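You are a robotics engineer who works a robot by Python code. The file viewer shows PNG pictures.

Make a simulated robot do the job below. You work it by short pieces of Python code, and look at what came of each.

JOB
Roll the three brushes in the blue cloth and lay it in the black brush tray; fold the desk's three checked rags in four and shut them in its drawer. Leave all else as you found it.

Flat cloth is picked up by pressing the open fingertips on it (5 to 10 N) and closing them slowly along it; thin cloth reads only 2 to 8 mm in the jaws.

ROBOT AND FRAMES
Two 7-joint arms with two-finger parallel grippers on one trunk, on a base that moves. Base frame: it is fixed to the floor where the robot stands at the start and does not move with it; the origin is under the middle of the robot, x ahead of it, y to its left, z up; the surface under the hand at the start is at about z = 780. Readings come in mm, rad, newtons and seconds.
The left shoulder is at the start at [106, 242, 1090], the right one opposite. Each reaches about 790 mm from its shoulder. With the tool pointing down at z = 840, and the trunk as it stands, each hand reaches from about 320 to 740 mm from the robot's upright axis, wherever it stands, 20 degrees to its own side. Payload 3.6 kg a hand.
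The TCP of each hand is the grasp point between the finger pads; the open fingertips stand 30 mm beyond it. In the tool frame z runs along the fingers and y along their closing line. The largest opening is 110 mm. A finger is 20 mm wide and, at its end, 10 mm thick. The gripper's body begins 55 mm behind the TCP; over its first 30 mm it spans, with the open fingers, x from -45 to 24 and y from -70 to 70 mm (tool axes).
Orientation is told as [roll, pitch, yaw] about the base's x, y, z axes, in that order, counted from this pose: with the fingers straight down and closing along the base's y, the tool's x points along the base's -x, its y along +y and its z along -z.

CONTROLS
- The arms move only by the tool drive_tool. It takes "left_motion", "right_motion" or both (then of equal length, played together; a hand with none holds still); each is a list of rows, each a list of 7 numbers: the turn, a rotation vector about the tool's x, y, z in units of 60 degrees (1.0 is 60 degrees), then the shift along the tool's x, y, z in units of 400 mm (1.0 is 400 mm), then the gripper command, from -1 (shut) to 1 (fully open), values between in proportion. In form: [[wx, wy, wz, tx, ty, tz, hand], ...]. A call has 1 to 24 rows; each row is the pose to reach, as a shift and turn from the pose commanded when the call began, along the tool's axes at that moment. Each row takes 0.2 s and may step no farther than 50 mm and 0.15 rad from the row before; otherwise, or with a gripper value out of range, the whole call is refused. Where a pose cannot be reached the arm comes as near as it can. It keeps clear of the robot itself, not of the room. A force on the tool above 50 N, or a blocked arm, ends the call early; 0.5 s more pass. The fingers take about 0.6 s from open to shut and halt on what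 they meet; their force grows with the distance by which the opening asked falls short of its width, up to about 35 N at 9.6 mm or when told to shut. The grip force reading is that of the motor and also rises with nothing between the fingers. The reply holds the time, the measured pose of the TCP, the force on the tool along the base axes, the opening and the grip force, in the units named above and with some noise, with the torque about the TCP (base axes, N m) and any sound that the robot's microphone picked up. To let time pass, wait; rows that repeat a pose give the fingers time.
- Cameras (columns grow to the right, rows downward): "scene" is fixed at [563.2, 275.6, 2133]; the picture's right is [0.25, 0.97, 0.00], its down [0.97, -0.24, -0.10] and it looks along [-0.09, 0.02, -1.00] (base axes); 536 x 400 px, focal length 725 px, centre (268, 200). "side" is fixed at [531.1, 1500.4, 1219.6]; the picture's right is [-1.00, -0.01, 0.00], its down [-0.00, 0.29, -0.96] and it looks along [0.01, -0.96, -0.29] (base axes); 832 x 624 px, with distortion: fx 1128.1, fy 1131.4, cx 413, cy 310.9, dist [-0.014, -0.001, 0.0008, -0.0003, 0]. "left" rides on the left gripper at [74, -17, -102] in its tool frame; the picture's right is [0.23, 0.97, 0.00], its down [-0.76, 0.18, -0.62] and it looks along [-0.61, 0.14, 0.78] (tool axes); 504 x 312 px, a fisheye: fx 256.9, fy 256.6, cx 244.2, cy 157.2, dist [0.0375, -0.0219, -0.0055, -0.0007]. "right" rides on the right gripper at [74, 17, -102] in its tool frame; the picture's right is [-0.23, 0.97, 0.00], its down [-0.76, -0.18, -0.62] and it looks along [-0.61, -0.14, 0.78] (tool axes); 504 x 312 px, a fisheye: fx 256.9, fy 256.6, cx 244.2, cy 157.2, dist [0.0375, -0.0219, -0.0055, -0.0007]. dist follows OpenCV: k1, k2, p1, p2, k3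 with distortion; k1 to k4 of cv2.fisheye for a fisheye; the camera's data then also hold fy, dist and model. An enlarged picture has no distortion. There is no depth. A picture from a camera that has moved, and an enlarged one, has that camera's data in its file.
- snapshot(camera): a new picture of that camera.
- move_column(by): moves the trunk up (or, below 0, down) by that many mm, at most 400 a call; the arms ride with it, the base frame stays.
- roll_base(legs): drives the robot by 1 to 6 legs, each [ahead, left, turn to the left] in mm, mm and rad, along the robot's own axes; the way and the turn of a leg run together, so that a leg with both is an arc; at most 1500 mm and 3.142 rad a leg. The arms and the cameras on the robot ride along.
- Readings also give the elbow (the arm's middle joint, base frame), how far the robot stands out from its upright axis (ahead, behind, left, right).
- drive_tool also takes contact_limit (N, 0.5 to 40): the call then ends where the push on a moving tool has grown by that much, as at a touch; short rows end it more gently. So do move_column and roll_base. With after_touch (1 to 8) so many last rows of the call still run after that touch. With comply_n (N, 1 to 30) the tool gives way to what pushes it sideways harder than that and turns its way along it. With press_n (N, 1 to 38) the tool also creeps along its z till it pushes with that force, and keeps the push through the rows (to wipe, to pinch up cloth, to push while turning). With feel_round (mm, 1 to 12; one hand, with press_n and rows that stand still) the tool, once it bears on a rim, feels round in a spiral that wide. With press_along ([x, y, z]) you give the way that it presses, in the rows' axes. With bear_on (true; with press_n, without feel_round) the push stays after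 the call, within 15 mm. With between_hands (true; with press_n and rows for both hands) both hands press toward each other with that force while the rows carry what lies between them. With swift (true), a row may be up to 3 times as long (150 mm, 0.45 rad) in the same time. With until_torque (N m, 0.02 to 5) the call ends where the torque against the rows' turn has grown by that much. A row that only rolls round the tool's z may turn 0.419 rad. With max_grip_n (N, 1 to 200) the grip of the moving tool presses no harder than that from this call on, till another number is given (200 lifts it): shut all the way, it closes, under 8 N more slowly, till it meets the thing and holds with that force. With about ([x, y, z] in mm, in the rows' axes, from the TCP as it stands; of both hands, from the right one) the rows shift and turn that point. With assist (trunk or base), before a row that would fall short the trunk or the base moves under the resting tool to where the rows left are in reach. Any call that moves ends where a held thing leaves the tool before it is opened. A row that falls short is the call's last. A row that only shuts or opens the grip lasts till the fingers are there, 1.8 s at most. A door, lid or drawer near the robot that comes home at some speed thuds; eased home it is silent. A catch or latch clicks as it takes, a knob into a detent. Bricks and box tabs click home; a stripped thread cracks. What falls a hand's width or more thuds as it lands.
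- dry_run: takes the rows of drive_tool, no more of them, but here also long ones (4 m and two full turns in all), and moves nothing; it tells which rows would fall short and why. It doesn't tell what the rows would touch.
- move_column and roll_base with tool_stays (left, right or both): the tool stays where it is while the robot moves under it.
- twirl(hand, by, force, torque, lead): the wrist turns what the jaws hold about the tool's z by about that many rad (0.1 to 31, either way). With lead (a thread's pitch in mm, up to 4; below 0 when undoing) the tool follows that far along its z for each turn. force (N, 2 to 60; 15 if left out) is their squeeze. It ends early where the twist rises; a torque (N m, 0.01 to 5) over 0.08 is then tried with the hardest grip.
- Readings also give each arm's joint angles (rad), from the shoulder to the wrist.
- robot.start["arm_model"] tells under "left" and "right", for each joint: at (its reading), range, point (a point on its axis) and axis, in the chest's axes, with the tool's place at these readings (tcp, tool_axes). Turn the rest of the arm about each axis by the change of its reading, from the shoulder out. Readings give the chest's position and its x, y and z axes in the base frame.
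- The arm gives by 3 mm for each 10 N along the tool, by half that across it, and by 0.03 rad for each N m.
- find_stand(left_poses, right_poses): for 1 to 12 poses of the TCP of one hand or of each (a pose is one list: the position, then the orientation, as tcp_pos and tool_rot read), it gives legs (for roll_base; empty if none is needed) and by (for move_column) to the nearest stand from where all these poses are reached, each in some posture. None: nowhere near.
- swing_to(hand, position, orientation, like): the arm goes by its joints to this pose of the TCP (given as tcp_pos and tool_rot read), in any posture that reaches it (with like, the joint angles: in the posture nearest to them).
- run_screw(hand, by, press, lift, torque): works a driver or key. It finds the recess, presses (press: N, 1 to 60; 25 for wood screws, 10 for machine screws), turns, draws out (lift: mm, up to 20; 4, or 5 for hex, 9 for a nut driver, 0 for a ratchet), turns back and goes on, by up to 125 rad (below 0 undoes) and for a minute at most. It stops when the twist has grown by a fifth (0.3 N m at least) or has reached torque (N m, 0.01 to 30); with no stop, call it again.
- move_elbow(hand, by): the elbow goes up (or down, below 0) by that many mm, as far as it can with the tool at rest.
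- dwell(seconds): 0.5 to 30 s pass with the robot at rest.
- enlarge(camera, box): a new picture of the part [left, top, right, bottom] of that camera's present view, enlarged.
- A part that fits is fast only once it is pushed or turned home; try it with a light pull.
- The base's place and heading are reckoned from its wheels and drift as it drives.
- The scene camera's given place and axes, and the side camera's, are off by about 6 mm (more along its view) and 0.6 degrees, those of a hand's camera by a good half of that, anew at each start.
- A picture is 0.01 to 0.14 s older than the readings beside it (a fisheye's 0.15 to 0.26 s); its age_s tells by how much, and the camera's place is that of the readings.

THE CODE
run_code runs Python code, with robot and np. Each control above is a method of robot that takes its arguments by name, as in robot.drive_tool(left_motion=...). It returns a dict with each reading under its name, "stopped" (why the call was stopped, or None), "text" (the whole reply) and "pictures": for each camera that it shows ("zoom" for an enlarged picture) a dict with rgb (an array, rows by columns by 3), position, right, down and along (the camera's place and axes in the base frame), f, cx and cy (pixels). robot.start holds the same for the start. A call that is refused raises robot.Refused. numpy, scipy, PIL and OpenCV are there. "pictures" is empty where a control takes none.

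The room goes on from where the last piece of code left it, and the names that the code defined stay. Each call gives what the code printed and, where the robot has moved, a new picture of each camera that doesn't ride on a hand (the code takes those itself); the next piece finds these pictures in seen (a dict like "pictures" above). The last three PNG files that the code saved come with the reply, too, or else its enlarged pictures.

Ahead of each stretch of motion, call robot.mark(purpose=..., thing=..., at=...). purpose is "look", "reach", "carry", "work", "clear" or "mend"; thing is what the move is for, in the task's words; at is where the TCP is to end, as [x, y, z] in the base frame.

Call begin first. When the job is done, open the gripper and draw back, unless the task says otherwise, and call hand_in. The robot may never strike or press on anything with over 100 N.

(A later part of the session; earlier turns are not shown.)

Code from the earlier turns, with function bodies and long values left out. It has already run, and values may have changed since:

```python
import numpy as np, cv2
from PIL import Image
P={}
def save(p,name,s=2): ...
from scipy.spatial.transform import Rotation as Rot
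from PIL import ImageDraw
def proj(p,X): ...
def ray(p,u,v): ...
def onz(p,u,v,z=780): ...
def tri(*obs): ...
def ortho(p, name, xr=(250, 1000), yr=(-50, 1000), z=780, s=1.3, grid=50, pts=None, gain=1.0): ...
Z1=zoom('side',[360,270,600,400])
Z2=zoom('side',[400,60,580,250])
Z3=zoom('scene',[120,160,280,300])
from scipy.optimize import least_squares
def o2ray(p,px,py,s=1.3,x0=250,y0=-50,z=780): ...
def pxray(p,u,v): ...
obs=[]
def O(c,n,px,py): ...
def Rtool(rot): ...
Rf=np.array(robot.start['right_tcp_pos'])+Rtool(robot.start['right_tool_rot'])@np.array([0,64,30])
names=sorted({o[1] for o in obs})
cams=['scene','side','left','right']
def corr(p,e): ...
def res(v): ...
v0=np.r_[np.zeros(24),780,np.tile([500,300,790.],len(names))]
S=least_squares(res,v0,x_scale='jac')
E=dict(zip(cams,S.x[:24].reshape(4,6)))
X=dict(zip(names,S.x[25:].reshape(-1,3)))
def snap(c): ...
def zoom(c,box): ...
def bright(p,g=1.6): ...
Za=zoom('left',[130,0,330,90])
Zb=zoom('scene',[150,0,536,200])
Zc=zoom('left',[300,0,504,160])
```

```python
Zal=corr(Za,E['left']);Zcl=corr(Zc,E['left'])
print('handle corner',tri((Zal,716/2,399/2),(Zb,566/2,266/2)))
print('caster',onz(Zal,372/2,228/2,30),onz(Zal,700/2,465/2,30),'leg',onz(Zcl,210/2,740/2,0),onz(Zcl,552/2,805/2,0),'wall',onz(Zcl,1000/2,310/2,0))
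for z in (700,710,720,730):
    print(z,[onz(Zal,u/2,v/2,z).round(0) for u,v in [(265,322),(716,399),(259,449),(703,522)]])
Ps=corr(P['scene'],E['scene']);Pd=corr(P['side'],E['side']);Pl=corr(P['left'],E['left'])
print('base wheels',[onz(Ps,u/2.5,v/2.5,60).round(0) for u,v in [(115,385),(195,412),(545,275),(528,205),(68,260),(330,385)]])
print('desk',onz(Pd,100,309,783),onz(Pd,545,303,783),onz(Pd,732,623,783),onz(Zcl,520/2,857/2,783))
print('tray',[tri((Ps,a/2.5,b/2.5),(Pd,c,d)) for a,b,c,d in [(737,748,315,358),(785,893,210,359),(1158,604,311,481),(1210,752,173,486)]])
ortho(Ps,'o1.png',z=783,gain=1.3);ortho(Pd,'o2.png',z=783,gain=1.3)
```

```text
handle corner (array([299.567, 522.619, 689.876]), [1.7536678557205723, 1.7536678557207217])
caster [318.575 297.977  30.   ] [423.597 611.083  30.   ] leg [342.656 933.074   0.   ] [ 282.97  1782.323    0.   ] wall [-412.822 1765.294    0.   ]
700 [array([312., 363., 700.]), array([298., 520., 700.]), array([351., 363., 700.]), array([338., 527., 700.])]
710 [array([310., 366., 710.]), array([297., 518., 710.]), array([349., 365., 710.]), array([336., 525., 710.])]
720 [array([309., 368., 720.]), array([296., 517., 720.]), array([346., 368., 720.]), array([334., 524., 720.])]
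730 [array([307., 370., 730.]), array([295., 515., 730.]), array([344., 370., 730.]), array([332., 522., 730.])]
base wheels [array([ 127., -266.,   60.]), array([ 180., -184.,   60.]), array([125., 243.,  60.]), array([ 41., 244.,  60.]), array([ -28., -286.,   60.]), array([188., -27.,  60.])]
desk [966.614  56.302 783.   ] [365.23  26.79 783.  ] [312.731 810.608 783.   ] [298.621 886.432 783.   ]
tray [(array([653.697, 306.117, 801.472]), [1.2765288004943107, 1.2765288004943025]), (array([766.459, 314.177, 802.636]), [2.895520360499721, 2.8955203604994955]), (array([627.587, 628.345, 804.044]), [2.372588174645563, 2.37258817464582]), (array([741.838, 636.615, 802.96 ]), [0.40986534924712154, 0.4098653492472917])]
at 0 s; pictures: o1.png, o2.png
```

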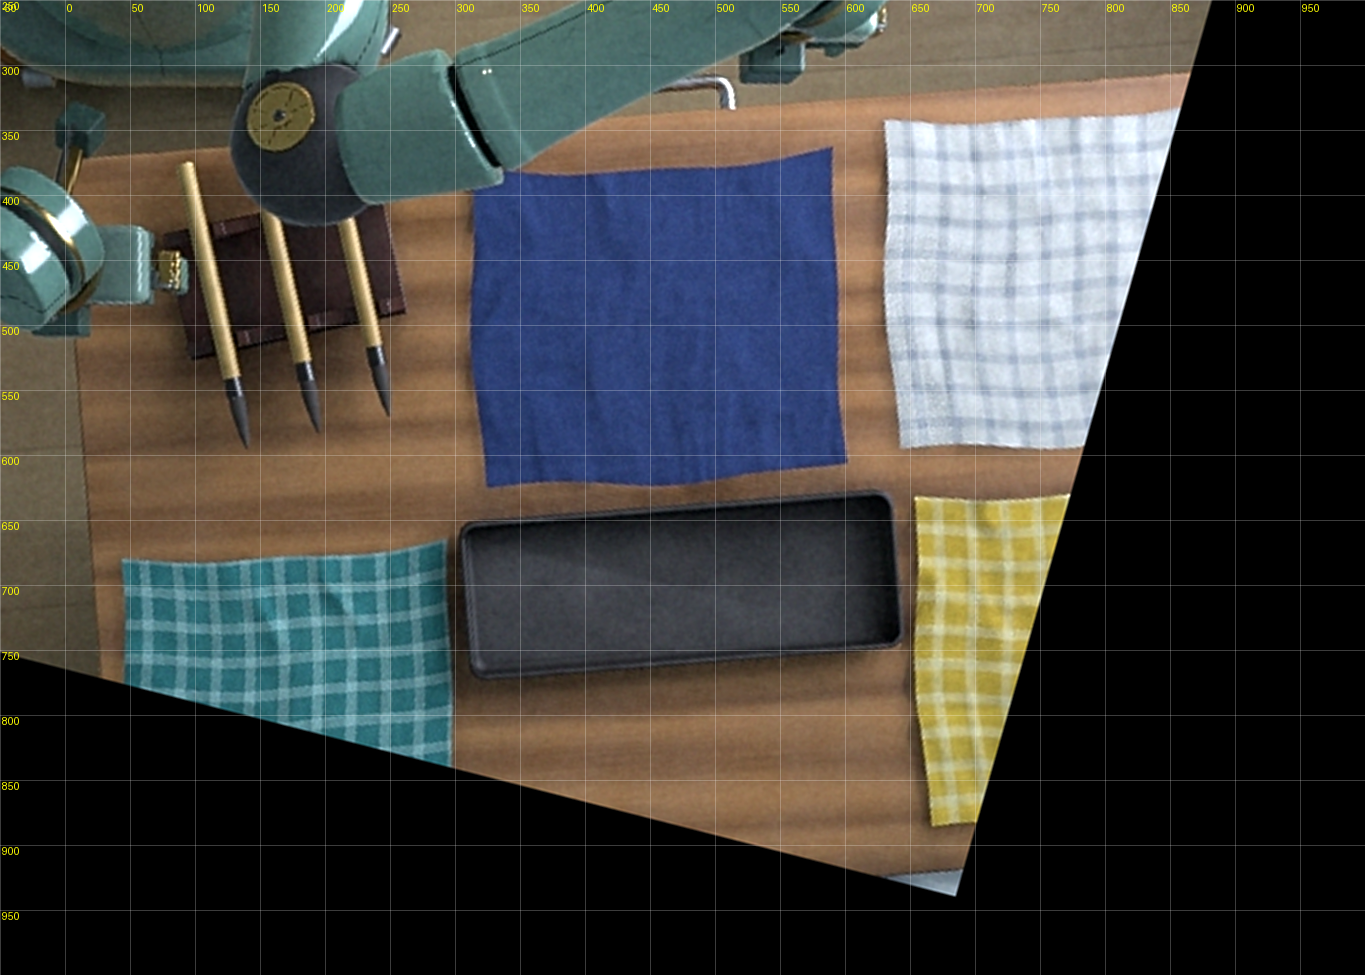

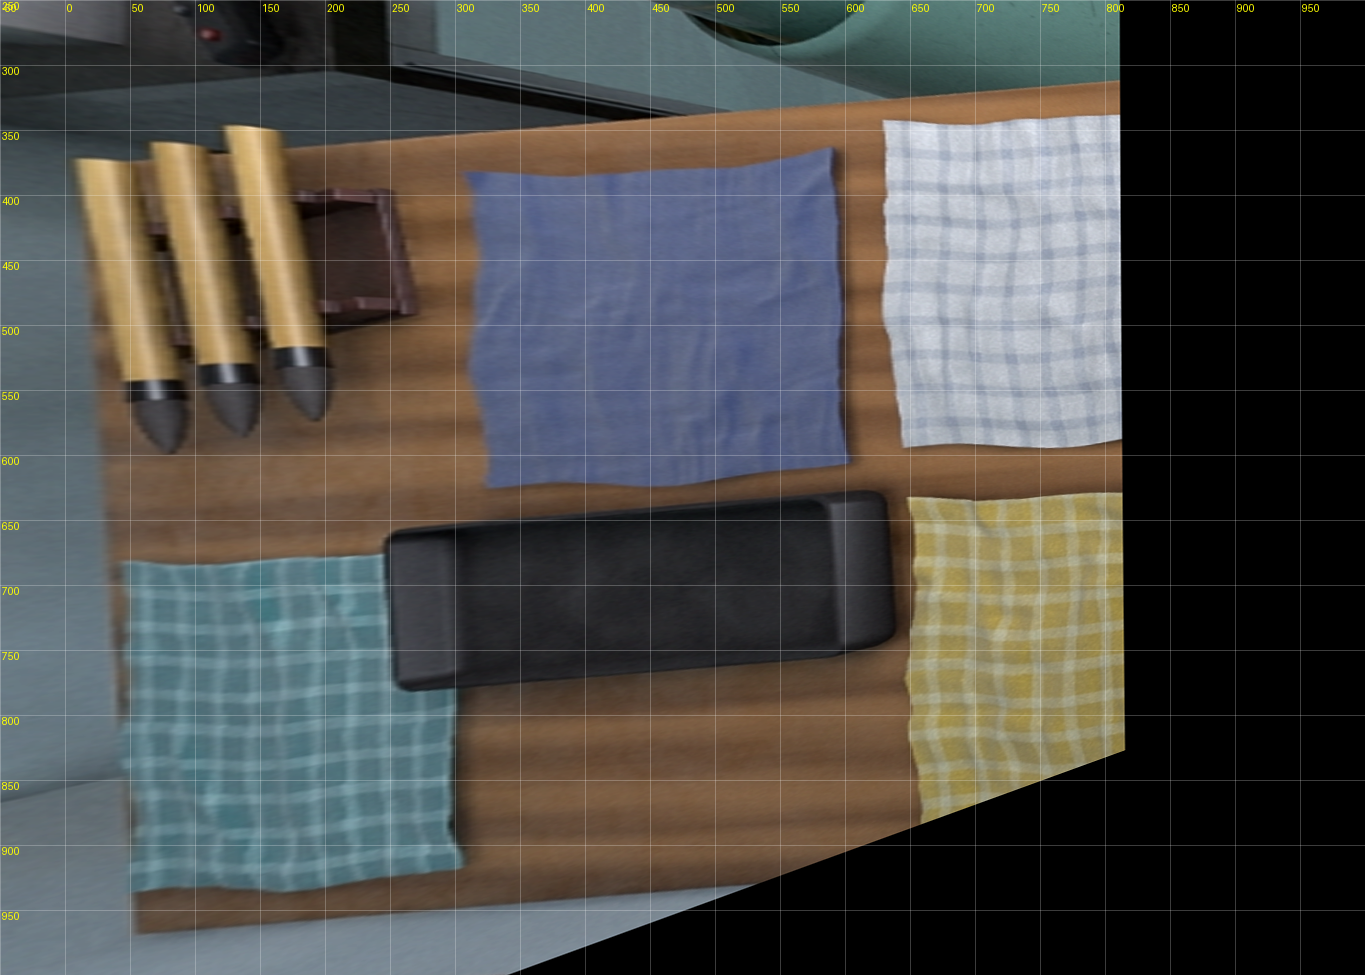

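```python
A=np.radians(3.9)
def Rz(a): return Rot.from_euler('z',a).as_matrix()
RD=Rz(A)
def W(U,V,z): return RD@np.array([U,V,z],float)      # desk coords -> base
def Dk(p): return RD.T@np.asarray(p,float)
for n in names: print(n,Dk(X[n]).round(0),end='; ')
def RT(yaw,leanU=0,leanV=0):
    # yaw (deg, from the desk's axis); leanU>0: fingers point away from the robot; leanV>0: fingers point to the left
    return RD@Rot.from_euler('x',np.radians(leanV)).as_matrix()@Rot.from_euler('y',-np.radians(leanU)).as_matrix()@Rz(np.radians(yaw))@np.diag([-1.,1,-1])
def rpy(R): return list(Rot.from_matrix(R@np.diag([-1.,1,-1])).as_euler('xyz'))
def pose6(p,R): return [float(x) for x in list(p)+rpy(R)]
ST=dict(robot.start)
def upd(r):
    for k,v in r.items():
        if k!='pictures': ST[k]=v
    return r
def cur(h): return np.array(ST[h+'_tcp_pos'],float),Rtool(ST[h+'_tool_rot'])
AM=robot.start['arm_model']
def fk(h,q):
    m=AM[h];R=np.eye(3);t=np.zeros(3);pts=[];axs=[]
    for i in range(7):
        a=np.array(m['axis'][i]);a/=np.linalg.norm(a);p=np.array(m['point'][i])
        pts.append(R@p+t);axs.append(R@a)
        Ri=Rot.from_rotvec(a*(q[i]-m['at'][i])).as_matrix();t=t+R@(p-Ri@p);R=R@Ri
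    return R@np.array(m['tcp'])+t,R@np.array(m['tool_axes']).T,np.array(pts),np.array(axs)
print()
for h in('left','right'):
    p,R,pts,ax=fk(h,ST[h+'_joint angles']);C=np.array(ST['chest axes']).T
    print(C@p+ST['chest position'],np.round(C@R,2).tolist(),[ (C@x+ST['chest position']).round(0) for x in pts])
def fs(L=None,Rr=None):
    kw={}
    if L: kw['left_poses']=[pose6(*x) for x in L]
    if Rr: kw['right_poses']=[pose6(*x) for x in Rr]
    r=robot.find_stand(**kw);return r['text'] if isinstance(r,dict) and 'text' in r else r
print('blue',fs([(W(420,520,812),RT(-90)),(W(630,520,812),RT(-90)),(W(730,500,820),RT(-90))],[(W(420,320,812),RT(90)),(W(630,320,812),RT(90)),(W(730,340,820),RT(90)),(W(480,80,825),RT(8))]))
print('teal',fs([(W(815,210,812),RT(-90))],[(W(815,20,812),RT(90))]))
print('yellow',fs([(W(810,820,812),RT(-90))],[(W(810,630,812),RT(90))]))
```

```text
Abutt [385.  69. 801.]; Afer [549.  94. 802.]; Atip [604. 101. 801.]; Bbutt [376. 123. 801.]; Bfer [541. 148. 802.]; Btip [595. 156. 801.]; Cbutt [368. 178. 801.]; Cfer [532. 203. 802.]; Ctip [587. 211. 802.]; Rf [482.  80. 903.]; bFL [646. 560. 782.]; bFR [645. 281. 783.]; bNL [403. 564. 783.]; bNR [402. 286. 784.]; tNR [682.  -3. 783.]; wFR [636. 601. 783.]; wNR [385. 605. 783.]; yNR [675. 608. 785.]; 
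[ 326.499  476.428 1031.743] [[-1.0, -0.01, 0.01], [-0.01, 1.0, -0.0], [-0.01, -0.0, -1.0]] [array([ 106.,  174., 1091.]), array([ 106.,  242., 1091.]), array([ 198.,  225., 1103.]), array([ 414.,  213., 1142.]), array([ 404.,  304., 1173.]), array([ 325.,  477., 1222.]), array([ 325.,  477., 1167.])]
[474.712  47.126 934.393] [[-1.0, 0.01, -0.0], [0.01, 1.0, 0.0], [0.0, 0.0, -1.0]] [array([ 106., -174., 1090.]), array([ 106., -242., 1090.]), array([ 199., -249., 1103.]), array([ 417., -237., 1132.]), array([ 455., -148., 1132.]), array([ 475.,   46., 1124.]), array([ 475.,   46., 1069.])]
blue legs: [[0.0, 450.0, 0.0]]
by: -200.0
teal legs: [[675.0, -150.0, 0.0], [0.0, 0.0, 0.524]]
by: 100.0
yellow legs: [[150.0, 675.0, 0.0], [0.0, 0.0, 0.262]]
by: 0.0
at 0 s; pictures: scene, side
```

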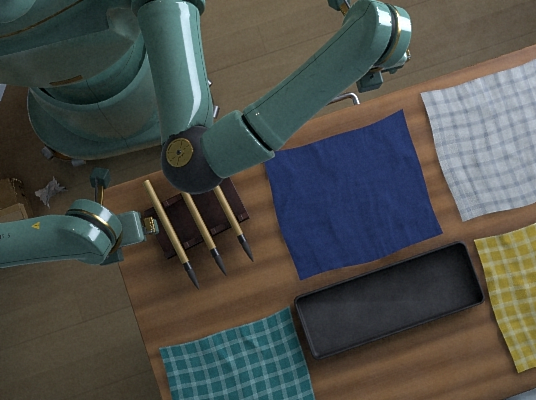

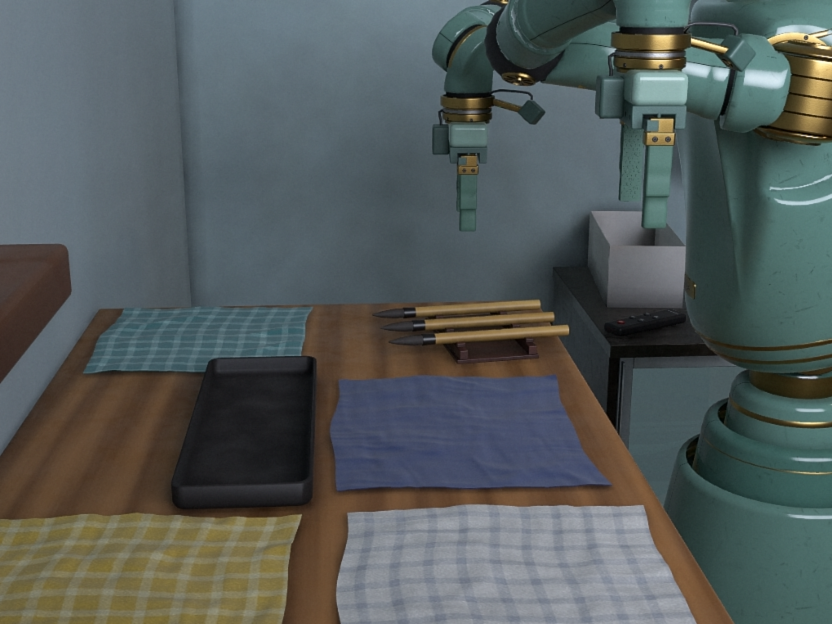

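```python
from scipy.spatial.transform import Slerp
def row(p0,R0,p,R,g):
    return [float(x) for x in list(Rot.from_matrix(R0.T@R).as_rotvec()/(np.pi/3))+list(R0.T@(np.asarray(p)-p0)/400)+[g]]
def G(mm): return float(np.clip(mm/55.-1,-1,1))
def RB(yaw,lu=0,lv=0): return RD.T@RT(yaw,lu,lv)
def dry(L=None,Rr=None):
    kw={}
    for h,w in(('left',L),('right',Rr)):
        if w: p0,R0=cur(h);kw[h+'_motion']=[row(p0,R0,p,R,1) for p,R in w]
    r=robot.dry_run(**kw);return r['text']
for sg,nm in((1,'cameras outward'),):
    print(dry([([480,200,930],RB(-45)),([610,100,850],RB(-90)),([610,100,812],RB(-90)),([520,100,860],RB(-90,20)),([470,100,820],RB(-90,45)),([400,100,812],RB(-90)),([500,100,900],RB(-90,-20)),([600,100,820],RB(-90,-40)),([720,80,830],RB(-90,0))],
          [([450,-300,830],RB(8)),([610,-100,850],RB(90)),([610,-100,812],RB(90)),([520,-100,860],RB(90,20)),([470,-100,820],RB(90,45)),([400,-100,812],RB(90)),([500,-100,900],RB(90,-20)),([600,-100,820],RB(90,-40)),([720,-80,830],RB(90,0))]))
def ik(h,p,R,q0,cp=None,C=None,w=0.0):
    cp=np.array(ST['chest position']) if cp is None else cp;C=np.array(ST['chest axes']).T if C is None else C
    rg=np.array(AM[h]['range']);pl=C.T@(np.asarray(p)-cp);Rl=C.T@R;q0=np.clip(q0,rg[:,0]+.03,rg[:,1]-.03)
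    def f(q):
        a,b,_,_=fk(h,q);return np.r_[(a-pl),200*Rot.from_matrix(b@Rl.T).as_rotvec(),.5*(q-q0)]
    s=least_squares(f,q0,bounds=(rg[:,0]+.02,rg[:,1]-.02),max_nfev=60);return s.x,np.linalg.norm(s.fun[:6])
for h,sg in(('left',1),('right',-1)):
    q=np.array(ST[h+'_joint angles']);p0,R0=cur(h)
    for p,R in [([480,200*sg,930],RB(-45*sg)),([610,100*sg,812],RB(-90*sg)),([470,100*sg,820],RB(-90*sg,45)),([400,100*sg,812],RB(-90*sg)),([600,100*sg,820],RB(-90*sg,-40)),([720,80*sg,830],RB(-90*sg))]:
        sl=Slerp([0,1],Rot.from_matrix([R0,R]))
        for t in np.linspace(0,1,6)[1:]: q,e=ik(h,p0+(np.array(p)-p0)*t,sl(t).as_matrix(),q)
        p0,R0=np.array(p,float),R;print(h,p,q.round(2),round(e,1),(np.array(ST['chest axes']).T@fk(h,q)[2][3]+ST['chest position']).round(0))
```

```text
left hand would fall short: row 1, 2, 3, 4, 5, 6, 7, 8, 9 (row 1: joint 2, 3 at its end (1 is at the shoulder); short by 137.0 mm and 0.314 rad; the last pose is in reach with the trunk moved by -100.0 mm; with assist the robot looks for a place from which the rows are in reach)
right hand would fall short: row 2, 3, 4, 5, 6, 7, 8, 9 (row 2: joint 7 at its end (1 is at the shoulder); short by 181.0 mm and 1.012 rad; the last pose is in reach with the trunk moved by -100.0 mm; with assist the robot looks for a place from which the rows are in reach)
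left [480, 200, 930] [ 2.56 -0.38  2.55  1.81  0.6   1.4   1.07] 81.5 [ 341.  141. 1273.]
left [610, 100, 812] [ 1.85 -0.38  2.55  0.51  0.19  1.63  1.15] 49.1 [ 403.  141. 1078.]
left [470, 100, 820] [ 2.11 -0.38  2.55  2.27  1.74  1.94 -1.39] 167.8 [ 396.  141. 1154.]
left [400, 100, 812] [ 2.24 -0.38  2.55  2.07  1.1   1.46 -0.3 ] 166.3 [ 386.  141. 1190.]
left [600, 100, 820] [ 1.71 -0.27  2.53  0.19 -0.2   2.42  0.82] 31.1 [ 407.  173. 1034.]
left [720, 80, 830] [ 1.77 -0.32  2.38  0.19  0.31  1.54  1.31] 25.9 [ 408.  162. 1055.]
right [480, -200, 930] [ 2.58  0.58 -2.44  2.1  -1.57  1.12 -2.98] 28.8 [ 318. -397. 1263.]
right [610, -100, 812] [ 2.22  0.16 -2.55  1.74 -1.99  0.61 -2.98] 94.8 [ 402. -274. 1191.]
right [470, -100, 820] [ 2.29 -0.   -2.55  2.27 -2.84  1.34 -2.46] 10.3 [ 395. -224. 1212.]
right [400, -100, 812] [ 2.41  0.09 -2.55  2.21 -1.76  0.62 -2.98] 16.2 [ 379. -253. 1245.]
right [600, -100, 820] [ 2.24  0.19 -2.55  1.82 -1.68  0.52 -2.98] 208.7 [ 398. -285. 1196.]
right [720, -80, 830] [ 2.13  0.1  -2.55  1.43 -1.99  0.51 -2.98] 136.4 [ 411. -255. 1165.]
at 0 s; pictures: scene, side
```

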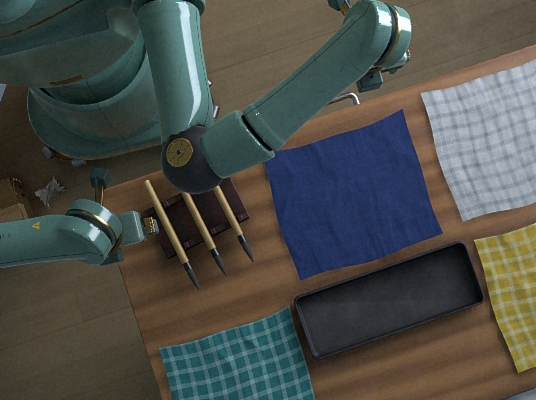

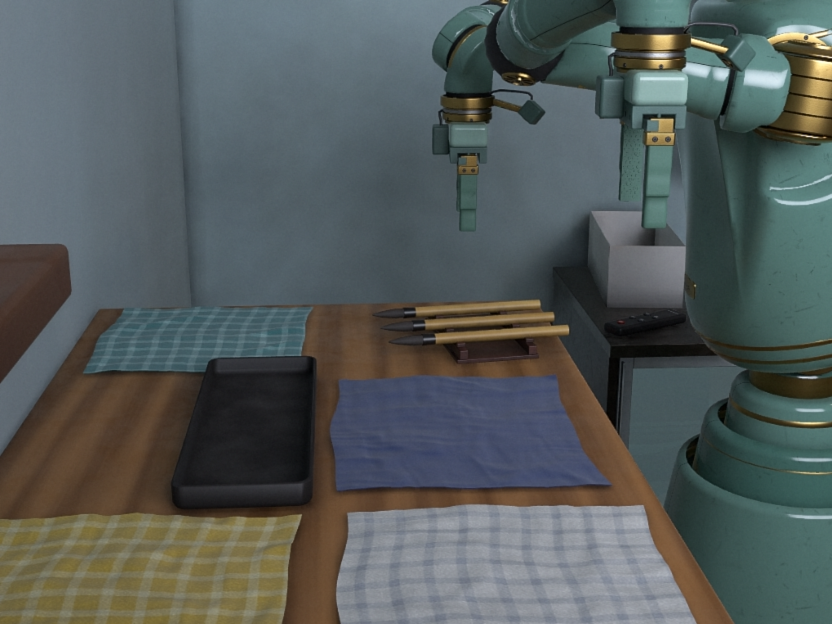

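```python
def rodr(a,t):
    K=np.array([[0,-a[2],a[1]],[a[2],0,-a[0]],[-a[1],a[0],0]]);return np.eye(3)+np.sin(t)*K+(1-np.cos(t))*K@K
MM={h:(np.array([np.array(a)/np.linalg.norm(a) for a in AM[h]['axis']]),np.array(AM[h]['point']),np.array(AM[h]['at']),np.array(AM[h]['tcp']),Rot.from_matrix(np.array(AM[h]['tool_axes']).T).as_matrix(),np.array(AM[h]['range'])) for h in('left','right')}
def fk(h,q):
    AX,PT,AT,T,TR,_=MM[h];R=np.eye(3);t=np.zeros(3);pts=np.zeros((7,3));axs=np.zeros((7,3))
    for i in range(7):
        pts[i]=R@PT[i]+t;axs[i]=R@AX[i];Ri=rodr(AX[i],q[i]-AT[i]);t=t+R@(PT[i]-Ri@PT[i]);R=R@Ri
    return R@T+t,R@TR,pts,axs
def rv(R): return cv2.Rodrigues(R)[0].ravel()
CH0=(np.array(robot.start['chest position']),np.array(robot.start['chest axes']).T)
def ik(h,p,R,q0,ch=None,it=60,cen=0.15):
    cp,C=ch if ch is not None else (np.array(ST['chest position']),np.array(ST['chest axes']).T)
    rg=MM[h][5];pl=C.T@(np.asarray(p,float)-cp);Rl=C.T@R;q=np.array(q0,float);mid=rg.mean(1);hw=(rg[:,1]-rg[:,0])/2
    for k in range(it):
        a,b,pts,ax=fk(h,q);e=np.r_[(pl-a)/250,rv(Rl@b.T)]
        J=np.vstack([np.cross(ax,a-pts).T/250,ax.T]);Ji=J.T@np.linalg.inv(J@J.T+2e-3*np.eye(6))
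        dq=Ji@e
        if k<it-8: dq+=(np.eye(7)-Ji@J)@(-cen*((q-mid)/hw)**5)
        n=np.abs(dq).max()
        if n>.3: dq*=.3/n
        q=np.clip(q+dq,rg[:,0]+.02,rg[:,1]-.02)
    a,b,pts,ax=fk(h,q)
    return q,float(np.linalg.norm(np.r_[pl-a,250*rv(Rl@b.T)])),C@pts[3]+cp
def marg(h,q): rg=MM[h][5];return float(np.minimum(q-rg[:,0],rg[:,1]-q)[[0,1,2,4,5,6]].min())
rng=np.random.default_rng(0)
def families(h,p,R,n=60,ch=None):
    out=[];rg=MM[h][5]
    for i in range(n):
        q,e,el=ik(h,p,R,rng.uniform(rg[:,0],rg[:,1]),ch,it=120)
        if e<2 and not any(np.abs(q-o[0]).max()<.4 for o in out): out.append((q,el))
    return out
def track(h,q,ws,ch=None,show=True):
    p0,R0=ws[0];res=[]
    for p,R in ws:
        sl=Slerp([0,1],Rot.from_matrix([R0,R]));em=0
        for t in np.linspace(0,1,5)[1:]: q,e,el=ik(h,np.array(p0)+(np.array(p)-p0)*t,sl(t).as_matrix(),q,ch,it=25);em=max(em,e)
        p0,R0=np.array(p,float),R;res.append((q,em,el))
        if show: print('   ',np.round(p),q.round(2),'err',round(em,1),'elbow',el.round(0))
    return res
for yaw in(90,-90):
    ws=[([520,-100,830],RB(yaw)),([610,-100,812],RB(yaw)),([470,-100,820],RB(yaw,45)),([400,-100,812],RB(yaw)),([600,-100,820],RB(yaw,-35)),([720,-80,830],RB(yaw))]
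    for q,el in families('right',*ws[0]):
        print('yaw',yaw,q.round(2),el.round(0));track('right',q,ws)
```

```text
yaw 90 [ 1.78  0.47 -1.75  1.69 -2.12  1.65  2.3 ] [ 398. -356. 1076.]
    [ 520 -100  830] [ 1.79  0.47 -1.76  1.69 -2.11  1.65  2.3 ] err 0.0 elbow [ 398. -356. 1077.]
    [ 610 -100  812] [ 1.77  0.28 -1.8   1.18 -1.99  1.59  2.  ] err 0.0 elbow [ 413. -301. 1069.]
    [ 470 -100  820] [ 1.91  0.43 -2.17  2.32 -2.84  1.75  2.98] err 111.6 elbow [ 401. -349. 1103.]
    [ 400 -100  812] [ 1.61  0.58 -1.66  2.15 -2.4   1.81  2.59] err 37.8 elbow [ 377. -387. 1030.]
    [ 600 -100  820] [ 1.69 -0.21 -2.24  0.09 -1.67  2.43  0.93] err 33.5 elbow [ 402. -155. 1034.]
    [720 -80 830] [ 1.73 -0.23 -2.11  0.06 -1.53  1.68  1.34] err 34.4 elbow [ 402. -145. 1049.]
yaw 90 [ 1.68  0.48 -1.62  1.69  1.99 -1.78  0.2 ] [ 394. -359. 1051.]
    [ 520 -100  830] [ 1.64  0.48 -1.57  1.69  1.99 -1.83  0.22] err 0.0 elbow [ 393. -359. 1041.]
    [ 610 -100  812] [ 1.56  0.29 -1.43  1.18  1.92 -1.87 -0.09] err 0.0 elbow [ 405. -304. 1017.]
    [ 470 -100  820] [ 1.36  0.58 -1.65  2.29  0.99 -2.07  0.8 ] err 0.0 elbow [ 354. -389.  966.]
    [ 400 -100  812] [ 1.59  0.58 -1.65  2.15  1.88 -1.83  0.59] err 0.0 elbow [ 377. -387. 1027.]
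    [ 600 -100  820] [ 1.57 -0.19 -0.46  0.14  1.62 -2.6  -0.22] err 24.0 elbow [ 408. -169. 1043.]
    [720 -80 830] [ 1.52 -0.14 -0.52  0.43  1.05 -1.95 -0.58] err 38.8 elbow [ 407. -182. 1026.]
yaw 90 [ 1.09  0.26 -0.81  1.69  2.71  2.84  1.25] [ 350. -303.  903.]
    [ 520 -100  830] [ 1.09  0.26 -0.81  1.69  2.71  2.84  1.25] err 0.2 elbow [ 350. -303.  903.]
    [ 610 -100  812] [ 1.11 -0.06 -0.42  1.18  2.33  2.66  0.91] err 0.0 elbow [ 360. -211.  908.]
    [ 470 -100  820] [ 0.29  0.02 -0.57  2.29  2.12  1.99  1.35] err 0.0 elbow [ 146. -231.  780.]
    [ 400 -100  812] [ 0.44 -0.38 -0.03  2.22  0.46  2.84 -0.44] err 280.3 elbow [ 191. -125.  812.]
    [ 600 -100  820] [ 1.59 -0.26  0.44  0.1   1.78  2.55  0.78] err 412.9 elbow [ 409. -173. 1049.]
    [720 -80 830] [ 1.51 -0.35  0.4   0.44  2.06  1.96  1.1 ] err 39.4 elbow [ 397. -144. 1026.]
yaw -90 [ 1.86  0.45 -1.85  1.69 -2.02  1.56 -0.8 ] [ 400. -352. 1095.]
    [ 520 -100  830] [ 1.86  0.45 -1.86  1.69 -2.01  1.55 -0.8 ] err 0.0 elbow [ 400. -352. 1096.]
    [ 610 -100  812] [ 1.79  0.28 -1.84  1.18 -1.94  1.55 -1.13] err 0.0 elbow [ 414. -300. 1075.]
    [ 470 -100  820] [ 2.28  0.   -2.55  2.29 -2.84  1.38  0.72] err 24.5 elbow [ 397. -226. 1208.]
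    [ 400 -100  812] [ 1.9   0.51 -1.97  2.15 -2.13  1.46 -0.34] err 0.0 elbow [ 391. -371. 1102.]
    [ 600 -100  820] [ 1.69 -0.21 -2.26  0.09 -1.65  2.43 -2.21] err 33.5 elbow [ 402. -155. 1033.]
    [720 -80 830] [ 1.73 -0.23 -2.11  0.06 -1.53  1.68 -1.8 ] err 34.3 elbow [ 402. -145. 1049.]
yaw -90 [ 1.38  0.44 -1.22  1.69  1.97 -2.2  -2.79] [ 378. -348.  976.]
    [ 520 -100  830] [ 1.38  0.43 -1.22  1.69  1.97 -2.2  -2.79] err 0.0 elbow [ 378. -348.  975.]
    [ 610 -100  812] [ 1.27  0.16 -0.86  1.19  1.68 -2.33 -2.98] err 38.3 elbow [ 382. -270.  945.]
    [ 470 -100  820] [ 1.5   0.56 -1.8   2.29  1.01 -2.01 -2.25] err 2.5 elbow [ 370. -384.  998.]
    [ 400 -100  812] [ 1.54  0.58 -1.59  2.15  1.89 -1.89 -2.53] err 0.0 elbow [ 373. -388. 1014.]
    [ 600 -100  820] [ 1.56 -0.2  -0.22  0.16  1.44 -2.63 -2.98] err 95.2 elbow [ 408. -175. 1040.]
    [720 -80 830] [ 1.55 -0.08 -0.85  0.45  1.39 -1.89 -2.98] err 193.7 elbow [ 410. -193. 1029.]
yaw -90 [ 1.1   0.27 -0.81  1.69  2.73  2.82 -1.87] [ 350. -304.  904.]
    [ 520 -100  830] [ 1.1   0.27 -0.81  1.69  2.73  2.82 -1.87] err 0.0 elbow [ 350. -304.  904.]
    [ 610 -100  812] [ 1.12 -0.02 -0.48  1.18  2.45  2.62 -2.15] err 0.0 elbow [ 363. -222.  912.]
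    [ 470 -100  820] [ 0.35  0.1  -0.64  2.29  2.14  2.05 -1.72] err 0.0 elbow [ 163. -257.  783.]
    [ 400 -100  812] [ 0.33 -0.38 -0.09  2.27  0.88  2.69 -2.98] err 237.7 elbow [ 161. -123.  806.]
    [ 600 -100  820] [ 1.56 -0.38  1.11  0.35  0.85  2.78 -2.7 ] err 497.2 elbow [ 400. -150. 1029.]
    [720 -80 830] [ 1.53 -0.35  0.42  0.41  2.05  1.94 -2.03] err 38.6 elbow [ 399. -145. 1031.]
at 0 s; pictures: none, as the robot has not moved
```

```python
from scipy.interpolate import PchipInterpolator
GR={'left':1.,'right':1.}
def brief(r,hs=('left','right')):
    s='t=%.1f stopped=%s'%(r['clock'],r['stopped'])
    for h in hs: s+='\n  %s UVz=%s rot=%s F=%s open=%.1f gf=%.1f q=%s'%(h,Dk(r[h+'_tcp_pos']).round(1),np.round(np.degrees(r[h+'_tool_rot']),1),r[h+'_wrist_force'],r[h+'_opening'],r[h+'_finger_force'],np.round(r[h+'_joint angles'],2))
    known=set(k for k in r)
    ex=[l for l in r['text'].split('\n') if l.split(':')[0] not in known or l.split(':')[0] not in robot.start]
    print(s,*ex,sep='\n  ')
def plan(L=None,Rr=None,step=35,rstep=.12,n=None,hold=0):
    H={h:w for h,w in(('left',L),('right',Rr)) if w};m=len(next(iter(H.values())));K={};seg=np.zeros(m)
    for h,w in H.items():
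        p0,R0=cur(h);ps=[p0];Rs=[R0];gs=[GR[h]]
        for p,R,g in w: ps.append(np.array(p,float) if p is not None else ps[-1]);Rs.append(R if R is not None else Rs[-1]);gs.append(g if g is not None else gs[-1])
        K[h]=(np.array(ps),Rot.from_matrix(Rs),np.array(gs))
        d=np.linalg.norm(np.diff(K[h][0],axis=0),axis=1)/step;a=(K[h][1][:-1].inv()*K[h][1][1:]).magnitude()/rstep
        seg=np.maximum(seg,np.maximum(np.maximum(d,a),.3))
    s=np.r_[0,np.cumsum(seg)];N=n or int(np.ceil(s[-1]*1.15+1))
    while True:
        v=np.minimum(np.minimum(np.arange(N)+1,N-np.arange(N))/2.5,1);t=np.minimum(np.cumsum(v)/v.sum()*s[-1],s[-1]);out={};ok=True
        for h,(ps,Rs,gs) in K.items():
            pp=PchipInterpolator(s,ps)(t);RR=Slerp(s,Rs)(t);gg=np.interp(t,s,gs)
            if np.linalg.norm(np.diff(np.vstack([ps[:1],pp]),axis=0),axis=1).max()>48: ok=False
            RA=Rot.concatenate([Rs[:1],RR])
            if (RA[:-1].inv()*RA[1:]).magnitude().max()>.145: ok=False
            out[h]=[(pp[i],RR[i].as_matrix(),float(gg[i])) for i in range(N)];out[h]+=[out[h][-1]]*hold
        if ok: return out
        N+=1
def rows(pl,a=0,b=None):
    kw={}
    for h,w in pl.items():
        p0,R0=cur(h);kw[h+'_motion']=[row(p0,R0,*x) for x in w[a:b]]
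    return kw
def check(pl):
    N=len(next(iter(pl.values())));k=int(np.ceil(N/24))
    sub={h:w[::-1][::k][::-1] for h,w in pl.items()}
    return robot.dry_run(**rows(sub))['text']
def run(pl,force=False,**kw):
    t=check(pl)
    if 'short' in t and 'no row' not in t and not force: print('NOT RUN:',t);return None
    N=len(next(iter(pl.values())));k=int(np.ceil(N/24));c=int(np.ceil(N/k))
    for a in range(0,N,c):
        r=upd(robot.drive_tool(**rows(pl,a,a+c),**kw))
        for h,w in pl.items(): GR[h]=w[a:a+c][-1][2]
        if r['stopped']: break
    brief(r,list(pl));return r
def mark(purpose,thing,at): robot.mark(purpose=purpose,thing=thing,at=[float(round(x,1)) for x in at])
tgt=W(30,422,0)[:2]-np.array(ST['robot x, y, heading'][:2]);th=A+0.002
al=Rz(-th/2+.002)[:2,:2]@tgt
mark('reach','brushes',W(467,192,880))
r=upd(robot.roll_base(legs=[[float(al[0]),float(al[1]),float(th)]]));brief(r);print(r['robot x, y, heading'],r['chest position'])
print(check(plan(Rr=[(cur('right')[0]+[0,0,-10],None,None)])))
```

```text
t=3.1 stopped=None
  left UVz=[ 359.7  899.5 1031. ] rot=[-0.2 -0.3  4.1] F=[0.2, 0.0, -0.3] open=110.2 gf=0.0 q=[ 1.95 -0.18  1.22  2.11  0.42  2.31  0.31]
  right UVz=[506.1 470.3 933.6] rot=[0.2 0.2 3.3] F=[0.0, 0.0, 0.0] open=110.2 gf=0.1 q=[ 1.95  0.08 -1.62  1.55 -2.01  1.85 -2.25]
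[3.1, 424.6, 0.063] [90.1, 430.9, 1095.0]
every row is in reach
at 3 s; pictures: scene, side
```

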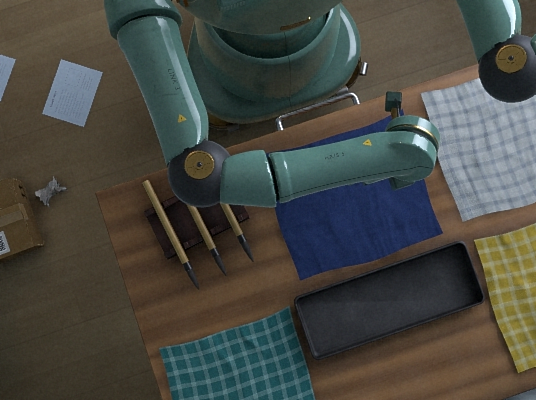

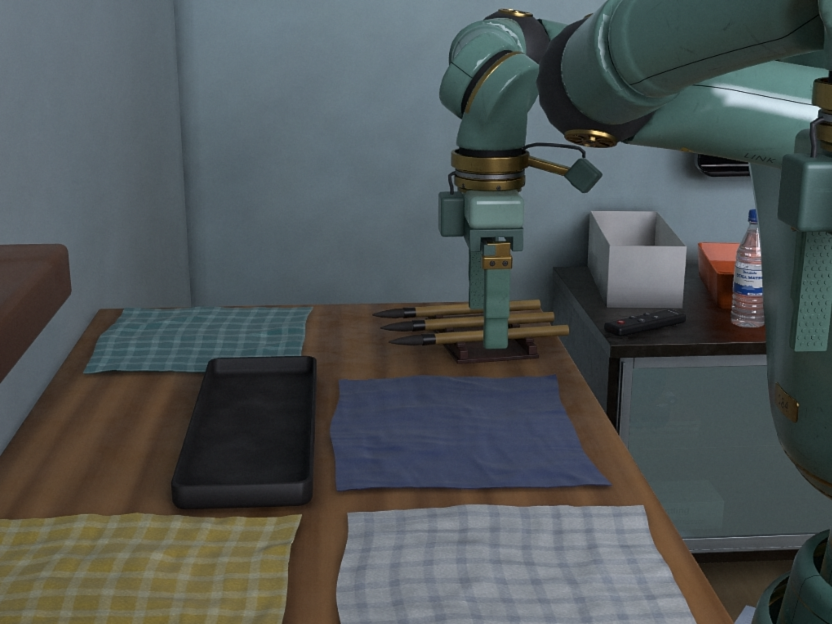

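```python
def dortho(p,name,Ur=(330,800),Vr=(0,700),z=783,s=1.8,grid=50,pts=None,g=1.4):
    # desk coordinates: right = +V, down = +U
    q=dict(p)
    for k in('position','right','down','along'): q[k]=RD.T@p[k]
    q['rgb']=bright(p,g)
    return ortho(q,name,Ur,Vr,z,s,grid,pts)
def tips(h):
    p,R=cur(h);o=ST[h+'_opening']/2
    return [p+R@np.array([x,sg*y,30]) for sg in(-1,1) for x in(-10,10) for y in(o,o+10)]
def over(p,pts,name,s=1,g=1.3):
    I=Image.fromarray(bright(p,g));I=I.resize((int(I.width*s),int(I.height*s)),Image.LANCZOS);D=ImageDraw.Draw(I)
    for q in pts:
        a,b=(proj(p,q)+.5)*s;D.ellipse([a-2,b-2,a+2,b+2],outline=(255,0,0))
    if name: I.save(name)
    return I
def zat(c,Xp,w,hr=.75):
    p=dict(side=Pd,scene=Ps)[c];u,v=proj(p,Xp);Hh,Ww=p['rgb'].shape[:2]
    u=np.clip(u,w/2,Ww-w/2);v=np.clip(v,w*hr/2,Hh-w*hr/2)
    return zoom(c,[u-w/2,v-w*hr/2,u+w/2,v+w*hr/2])
known=[Dk(X[n]) for n in names if n!='Rf']
pr=snap('right');dortho(pr,'o1.png',pts=known)
z=zat('side',cur('right')[0],200);over(z,tips('right'),'z1.png')
BR={}
for b in 'ABC':
    d=X[b+'tip']-X[b+'butt'];d[2]=0;d/=np.linalg.norm(d);BR[b]=(X[b+'butt']+100*d,np.degrees(np.arctan2(d[1],d[0])-A));print(b,Dk(BR[b][0]).round(1),BR[b][1])
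pC=BR['C'][0].copy();pC[2]=890
ws=[(pC,RT(8.5)),(W(493,412,860),RT(90)),(W(493,412,815),RT(90)),(W(467,85,828),RT(8.5))]
for q,el in families('right',*ws[0]):
    print(q.round(2),el.round(0));track('right',q,ws)
```

```text
A [483.9  83.5 801.5] 8.159261704427303
B [475.3 137.8 801.4] 8.368238292377075
C [467.  192.8 801.3] 8.570144183454284
[ 2.08  0.96 -1.92  2.18 -2.02  1.65 -2.6 ] [ 337.  -36. 1133.]
    [453. 224. 890.] [ 2.07  0.96 -1.91  2.18 -2.02  1.66 -2.6 ] err 0.0 elbow [ 337.  -36. 1132.]
    [464. 445. 860.] [ 2.19  0.13 -2.12  1.77 -1.6   1.21 -2.98] err 153.9 elbow [ 422.  194. 1190.]
    [464. 445. 815.] [ 2.13  0.08 -2.22  1.74 -1.6   1.09 -2.98] err 150.0 elbow [ 427.  210. 1171.]
    [460. 117. 828.] [ 1.99  1.24 -2.02  2.09 -2.12  1.54 -2.88] err 54.3 elbow [ 271.  -86. 1100.]
[ 1.84  0.99 -1.64  2.18  2.14 -1.85  1.62] [ 336.  -40. 1093.]
    [453. 224. 890.] [ 1.84  0.99 -1.63  2.18  2.14 -1.85  1.63] err 0.0 elbow [ 336.  -41. 1093.]
    [464. 445. 860.] [ 1.73  0.27 -1.6   1.77  2.07 -1.86  0.52] err 0.0 elbow [ 435.  157. 1063.]
    [464. 445. 815.] [ 1.63  0.26 -1.63  1.74  1.94 -1.81  0.48] err 0.0 elbow [ 431.  158. 1032.]
    [460. 117. 828.] [ 1.55  1.26 -1.52  2.09  1.93 -1.73  1.22] err 0.0 elbow [ 261.  -90. 1060.]
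[-0.65  2.37  0.71  2.18 -1.68  1.22 -2.49] [ 336.    0. 1221.]
    [453. 224. 890.] [-0.65  2.37  0.71  2.18 -1.68  1.22 -2.49] err 0.0 elbow [ 336.    0. 1221.]
    [464. 445. 860.] [-1.06  2.55  1.13  1.85 -1.75  1.34 -2.98] err 272.3 elbow [ 400.   55. 1151.]
    [464. 445. 815.] [-1.13  2.55  1.06  1.84 -1.82  1.26 -2.98] err 270.7 elbow [ 404.   54. 1129.]
    [460. 117. 828.] [-0.58  2.22  0.33  2.09 -1.71  1.   -2.71] err 125.1 elbow [ 303.  -40. 1204.]
[-0.7   2.33  0.77  2.18  2.12 -1.28  1.36] [ 336.   -8. 1208.]
    [453. 224. 890.] [-0.7   2.33  0.77  2.18  2.12 -1.28  1.36] err 0.0 elbow [ 336.   -8. 1208.]
    [464. 445. 860.] [-1.13  2.55  1.3   1.87  2.08 -1.55  0.45] err 153.9 elbow [ 404.   57. 1136.]
    [464. 445. 815.] [-1.13  2.55  1.2   1.86  1.97 -1.42  0.42] err 172.3 elbow [ 404.   56. 1133.]
    [460. 117. 828.] [-0.65  2.13  0.46  2.09  1.94 -1.13  1.02] err 67.6 elbow [ 294.  -57. 1180.]
at 3 s; pictures: o1.png, z1.png
```

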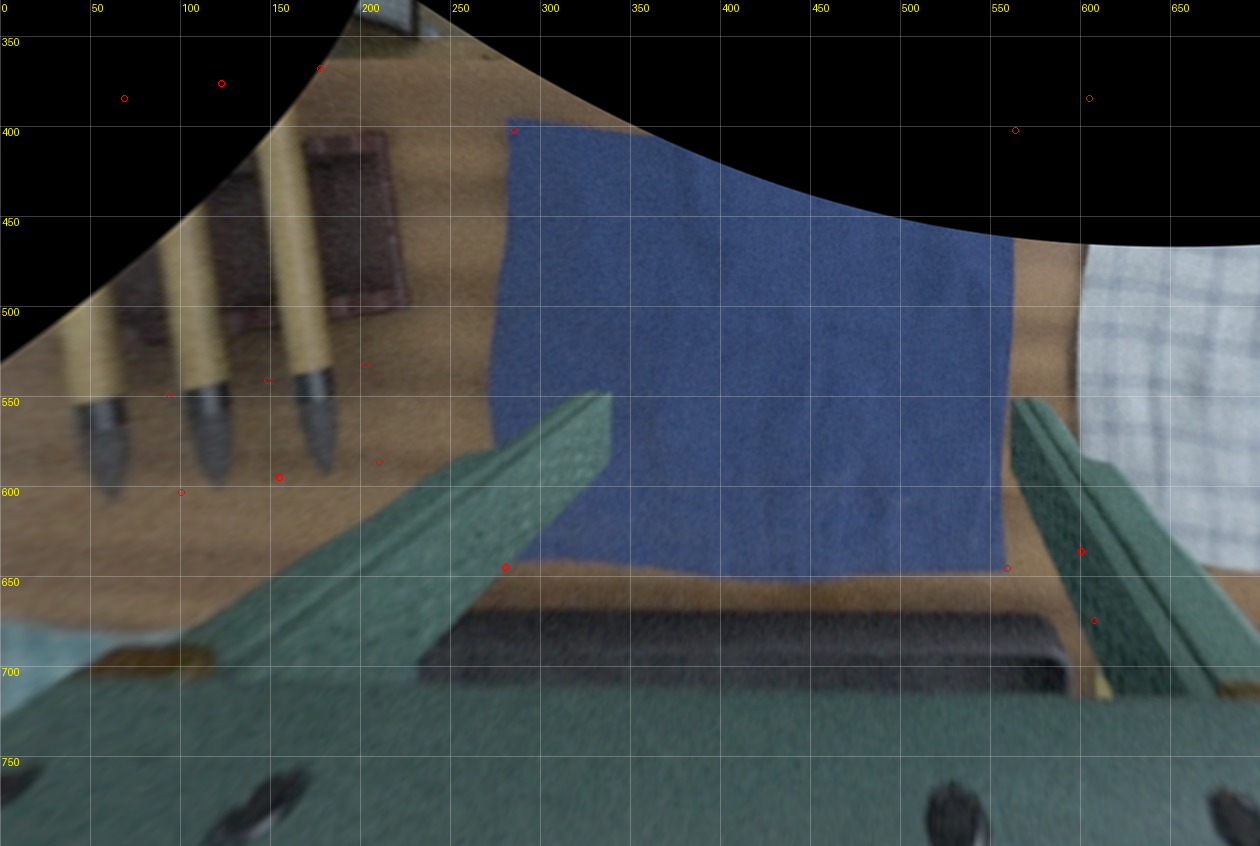

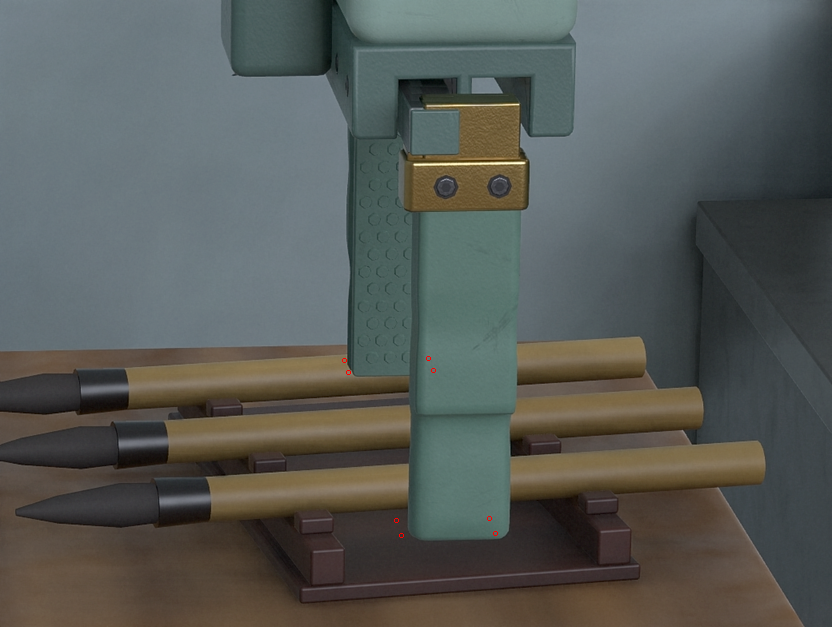

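```python
def swing(h,p,R,like):
    r=upd(robot.swing_to(hand=h,position=[float(x) for x in p],orientation=[float(x) for x in rpy(R)],like=[float(x) for x in like]));brief(r,[h]);return r
pC=BR['C'][0].copy();pC[2]=827
mark('reach','brush',pC)
swing('right',pC+[0,0,78],RT(BR['C'][1]),[1.84,.99,-1.64,2.18,2.14,-1.85,1.62])
run(plan(Rr=[(pC+[0,0,22],RT(BR['C'][1]),G(36))]))
pr=snap('right');over(pr,tips('right')+[X['Ctip'],X['Cfer'],X['Cbutt'],BR['C'][0]],'o1.png',2)
z=zat('side',cur('right')[0]-[0,0,30],200);over(z,tips('right')+[X['Ctip'],X['Cfer'],X['Cbutt'],BR['C'][0]],'z1.png')
```

```text
t=8.2 stopped=None
  right UVz=[467.2 193.  904.9] rot=[-0.1 -0.1 12.3] F=[0.1, -0.1, -0.2] open=110.2 gf=0.1 q=[ 1.88  0.99 -1.64  2.18  2.19 -1.87  1.64]
t=9.6 stopped=None
  right UVz=[467.2 192.7 849.1] rot=[ 0.2  0.  12.7] F=[0.2, -0.6, 0.1] open=35.6 gf=0.2 q=[ 1.73  0.98 -1.66  2.16  2.   -1.77  1.58]
  right joints allow a turn about the tool's z of: [1.571, -5.061]
at 10 s; pictures: scene, side, o1.png, z1.png
```

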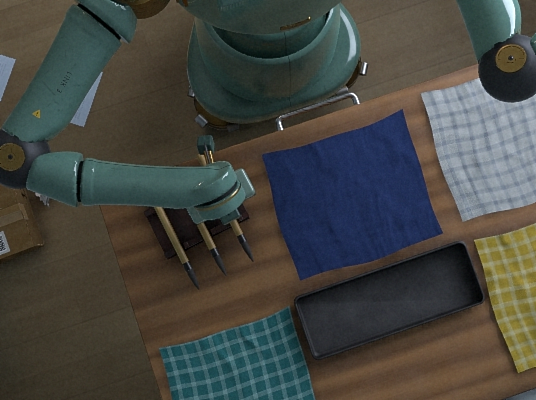

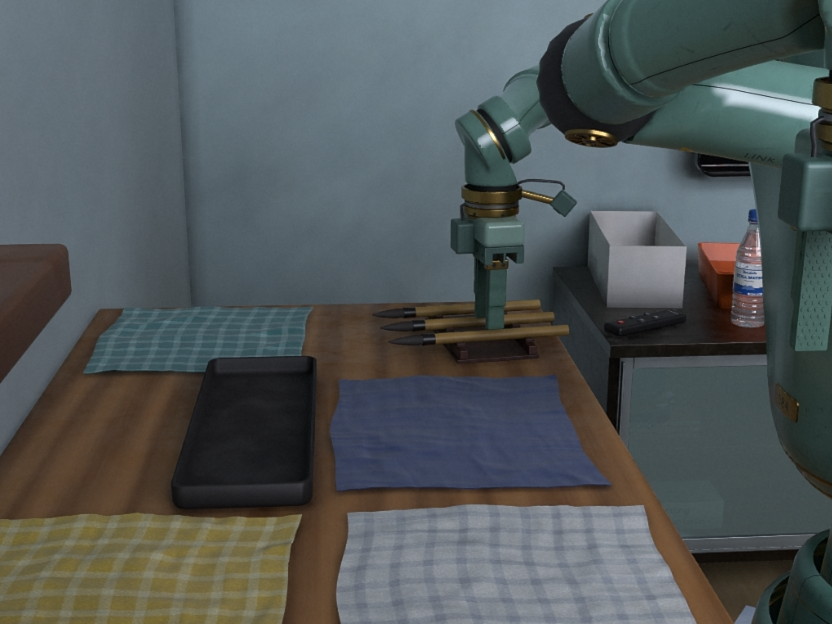

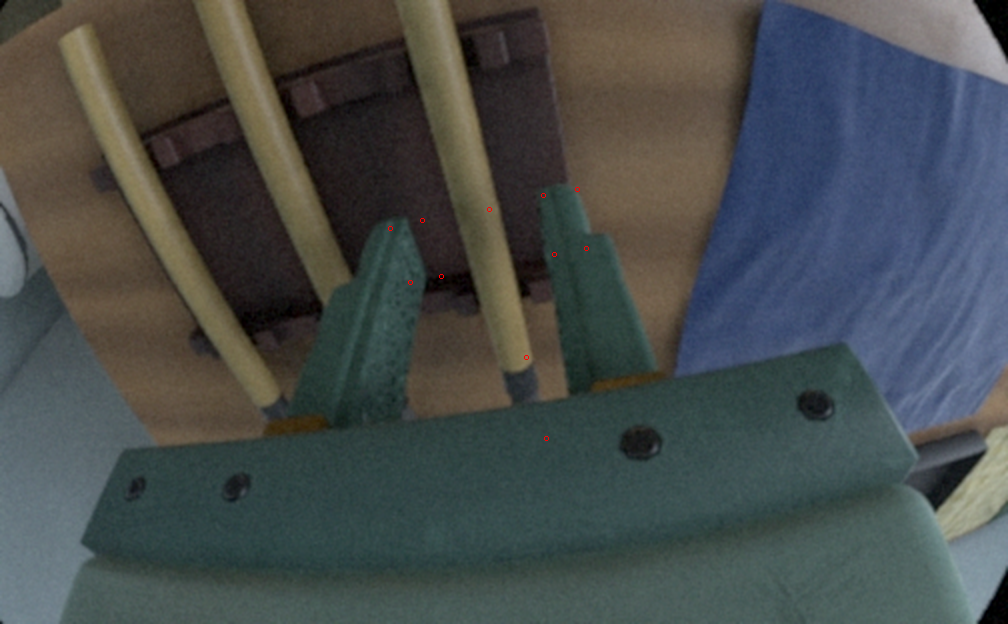

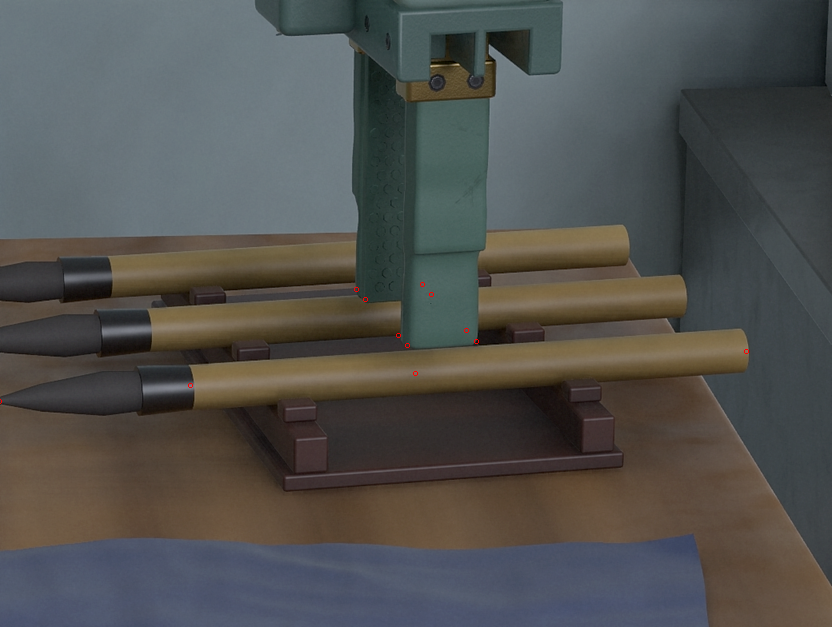

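```python
def grip(hs,g,n=3,**kw):
    a={h+'_motion':[[0,0,0,0,0,0,g]]*n for h in hs}
    r=upd(robot.drive_tool(**a,**kw))
    for h in hs: GR[h]=g
    brief(r,hs);return r
pC=BR['C'][0].copy();pC[2]=826.5;pC+=W(0,-1,0)
run(plan(Rr=[(pC,RT(BR['C'][1]),G(30))]))
r=grip(['right'],-1,n=1,max_grip_n=15)
r=upd(robot.dwell(seconds=.5)) if r['right_finger_force']<8 else r
print(r['right_opening'],r['right_finger_force'])
if 8<r['right_opening']<15:
    mark('carry','brush',W(493,412,815))
    run(plan(Rr=[(pC+[0,0,30],None,None),(W(480,300,868),RT(50),None),(W(493,412,845),RT(90),None),(W(493,412,824),RT(90),None)]))
    pr=snap('right');dortho(pr,'o1.png',Ur=(350,700),Vr=(230,630),s=2.5,pts=known)
    z=zat('side',cur('right')[0]-[0,0,30],260);over(z,tips('right'),'z1.png')
```

```text
t=10.6 stopped=None
  right UVz=[466.1 191.9 826.5] rot=[ 0.2  0.  12.7] F=[-0.3, 0.0, 0.0] open=32.8 gf=0.0 q=[ 1.67  0.98 -1.66  2.15  1.92 -1.73  1.56]
  right joints allow a turn about the tool's z of: [1.396, -4.712]
t=12.5 stopped=None
  right UVz=[466.4 191.9 826.7] rot=[-0.4  0.  12.5] F=[0.3, -0.4, 0.5] open=12.2 gf=13.4 q=[ 1.68  0.97 -1.67  2.15  1.92 -1.74  1.57]
  left_mean force: [-0.13, -0.05, -0.09]
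  right_mean force: [0.0, -0.17, -0.01]
  right joints allow a turn about the tool's z of: [1.396, -4.712]
12.2 13.4
t=16.6 stopped=None
  right UVz=[493.4 411.9 825.3] rot=[-0.1 -0.5 93.8] F=[-0.3, -0.4, -0.5] open=12.2 gf=13.6 q=[ 1.57  0.27 -1.53  1.75  1.96 -1.92  0.53]
  right joints allow a turn about the tool's z of: [2.618, -3.84]
at 17 s; pictures: scene, side, o1.png, z1.png
```

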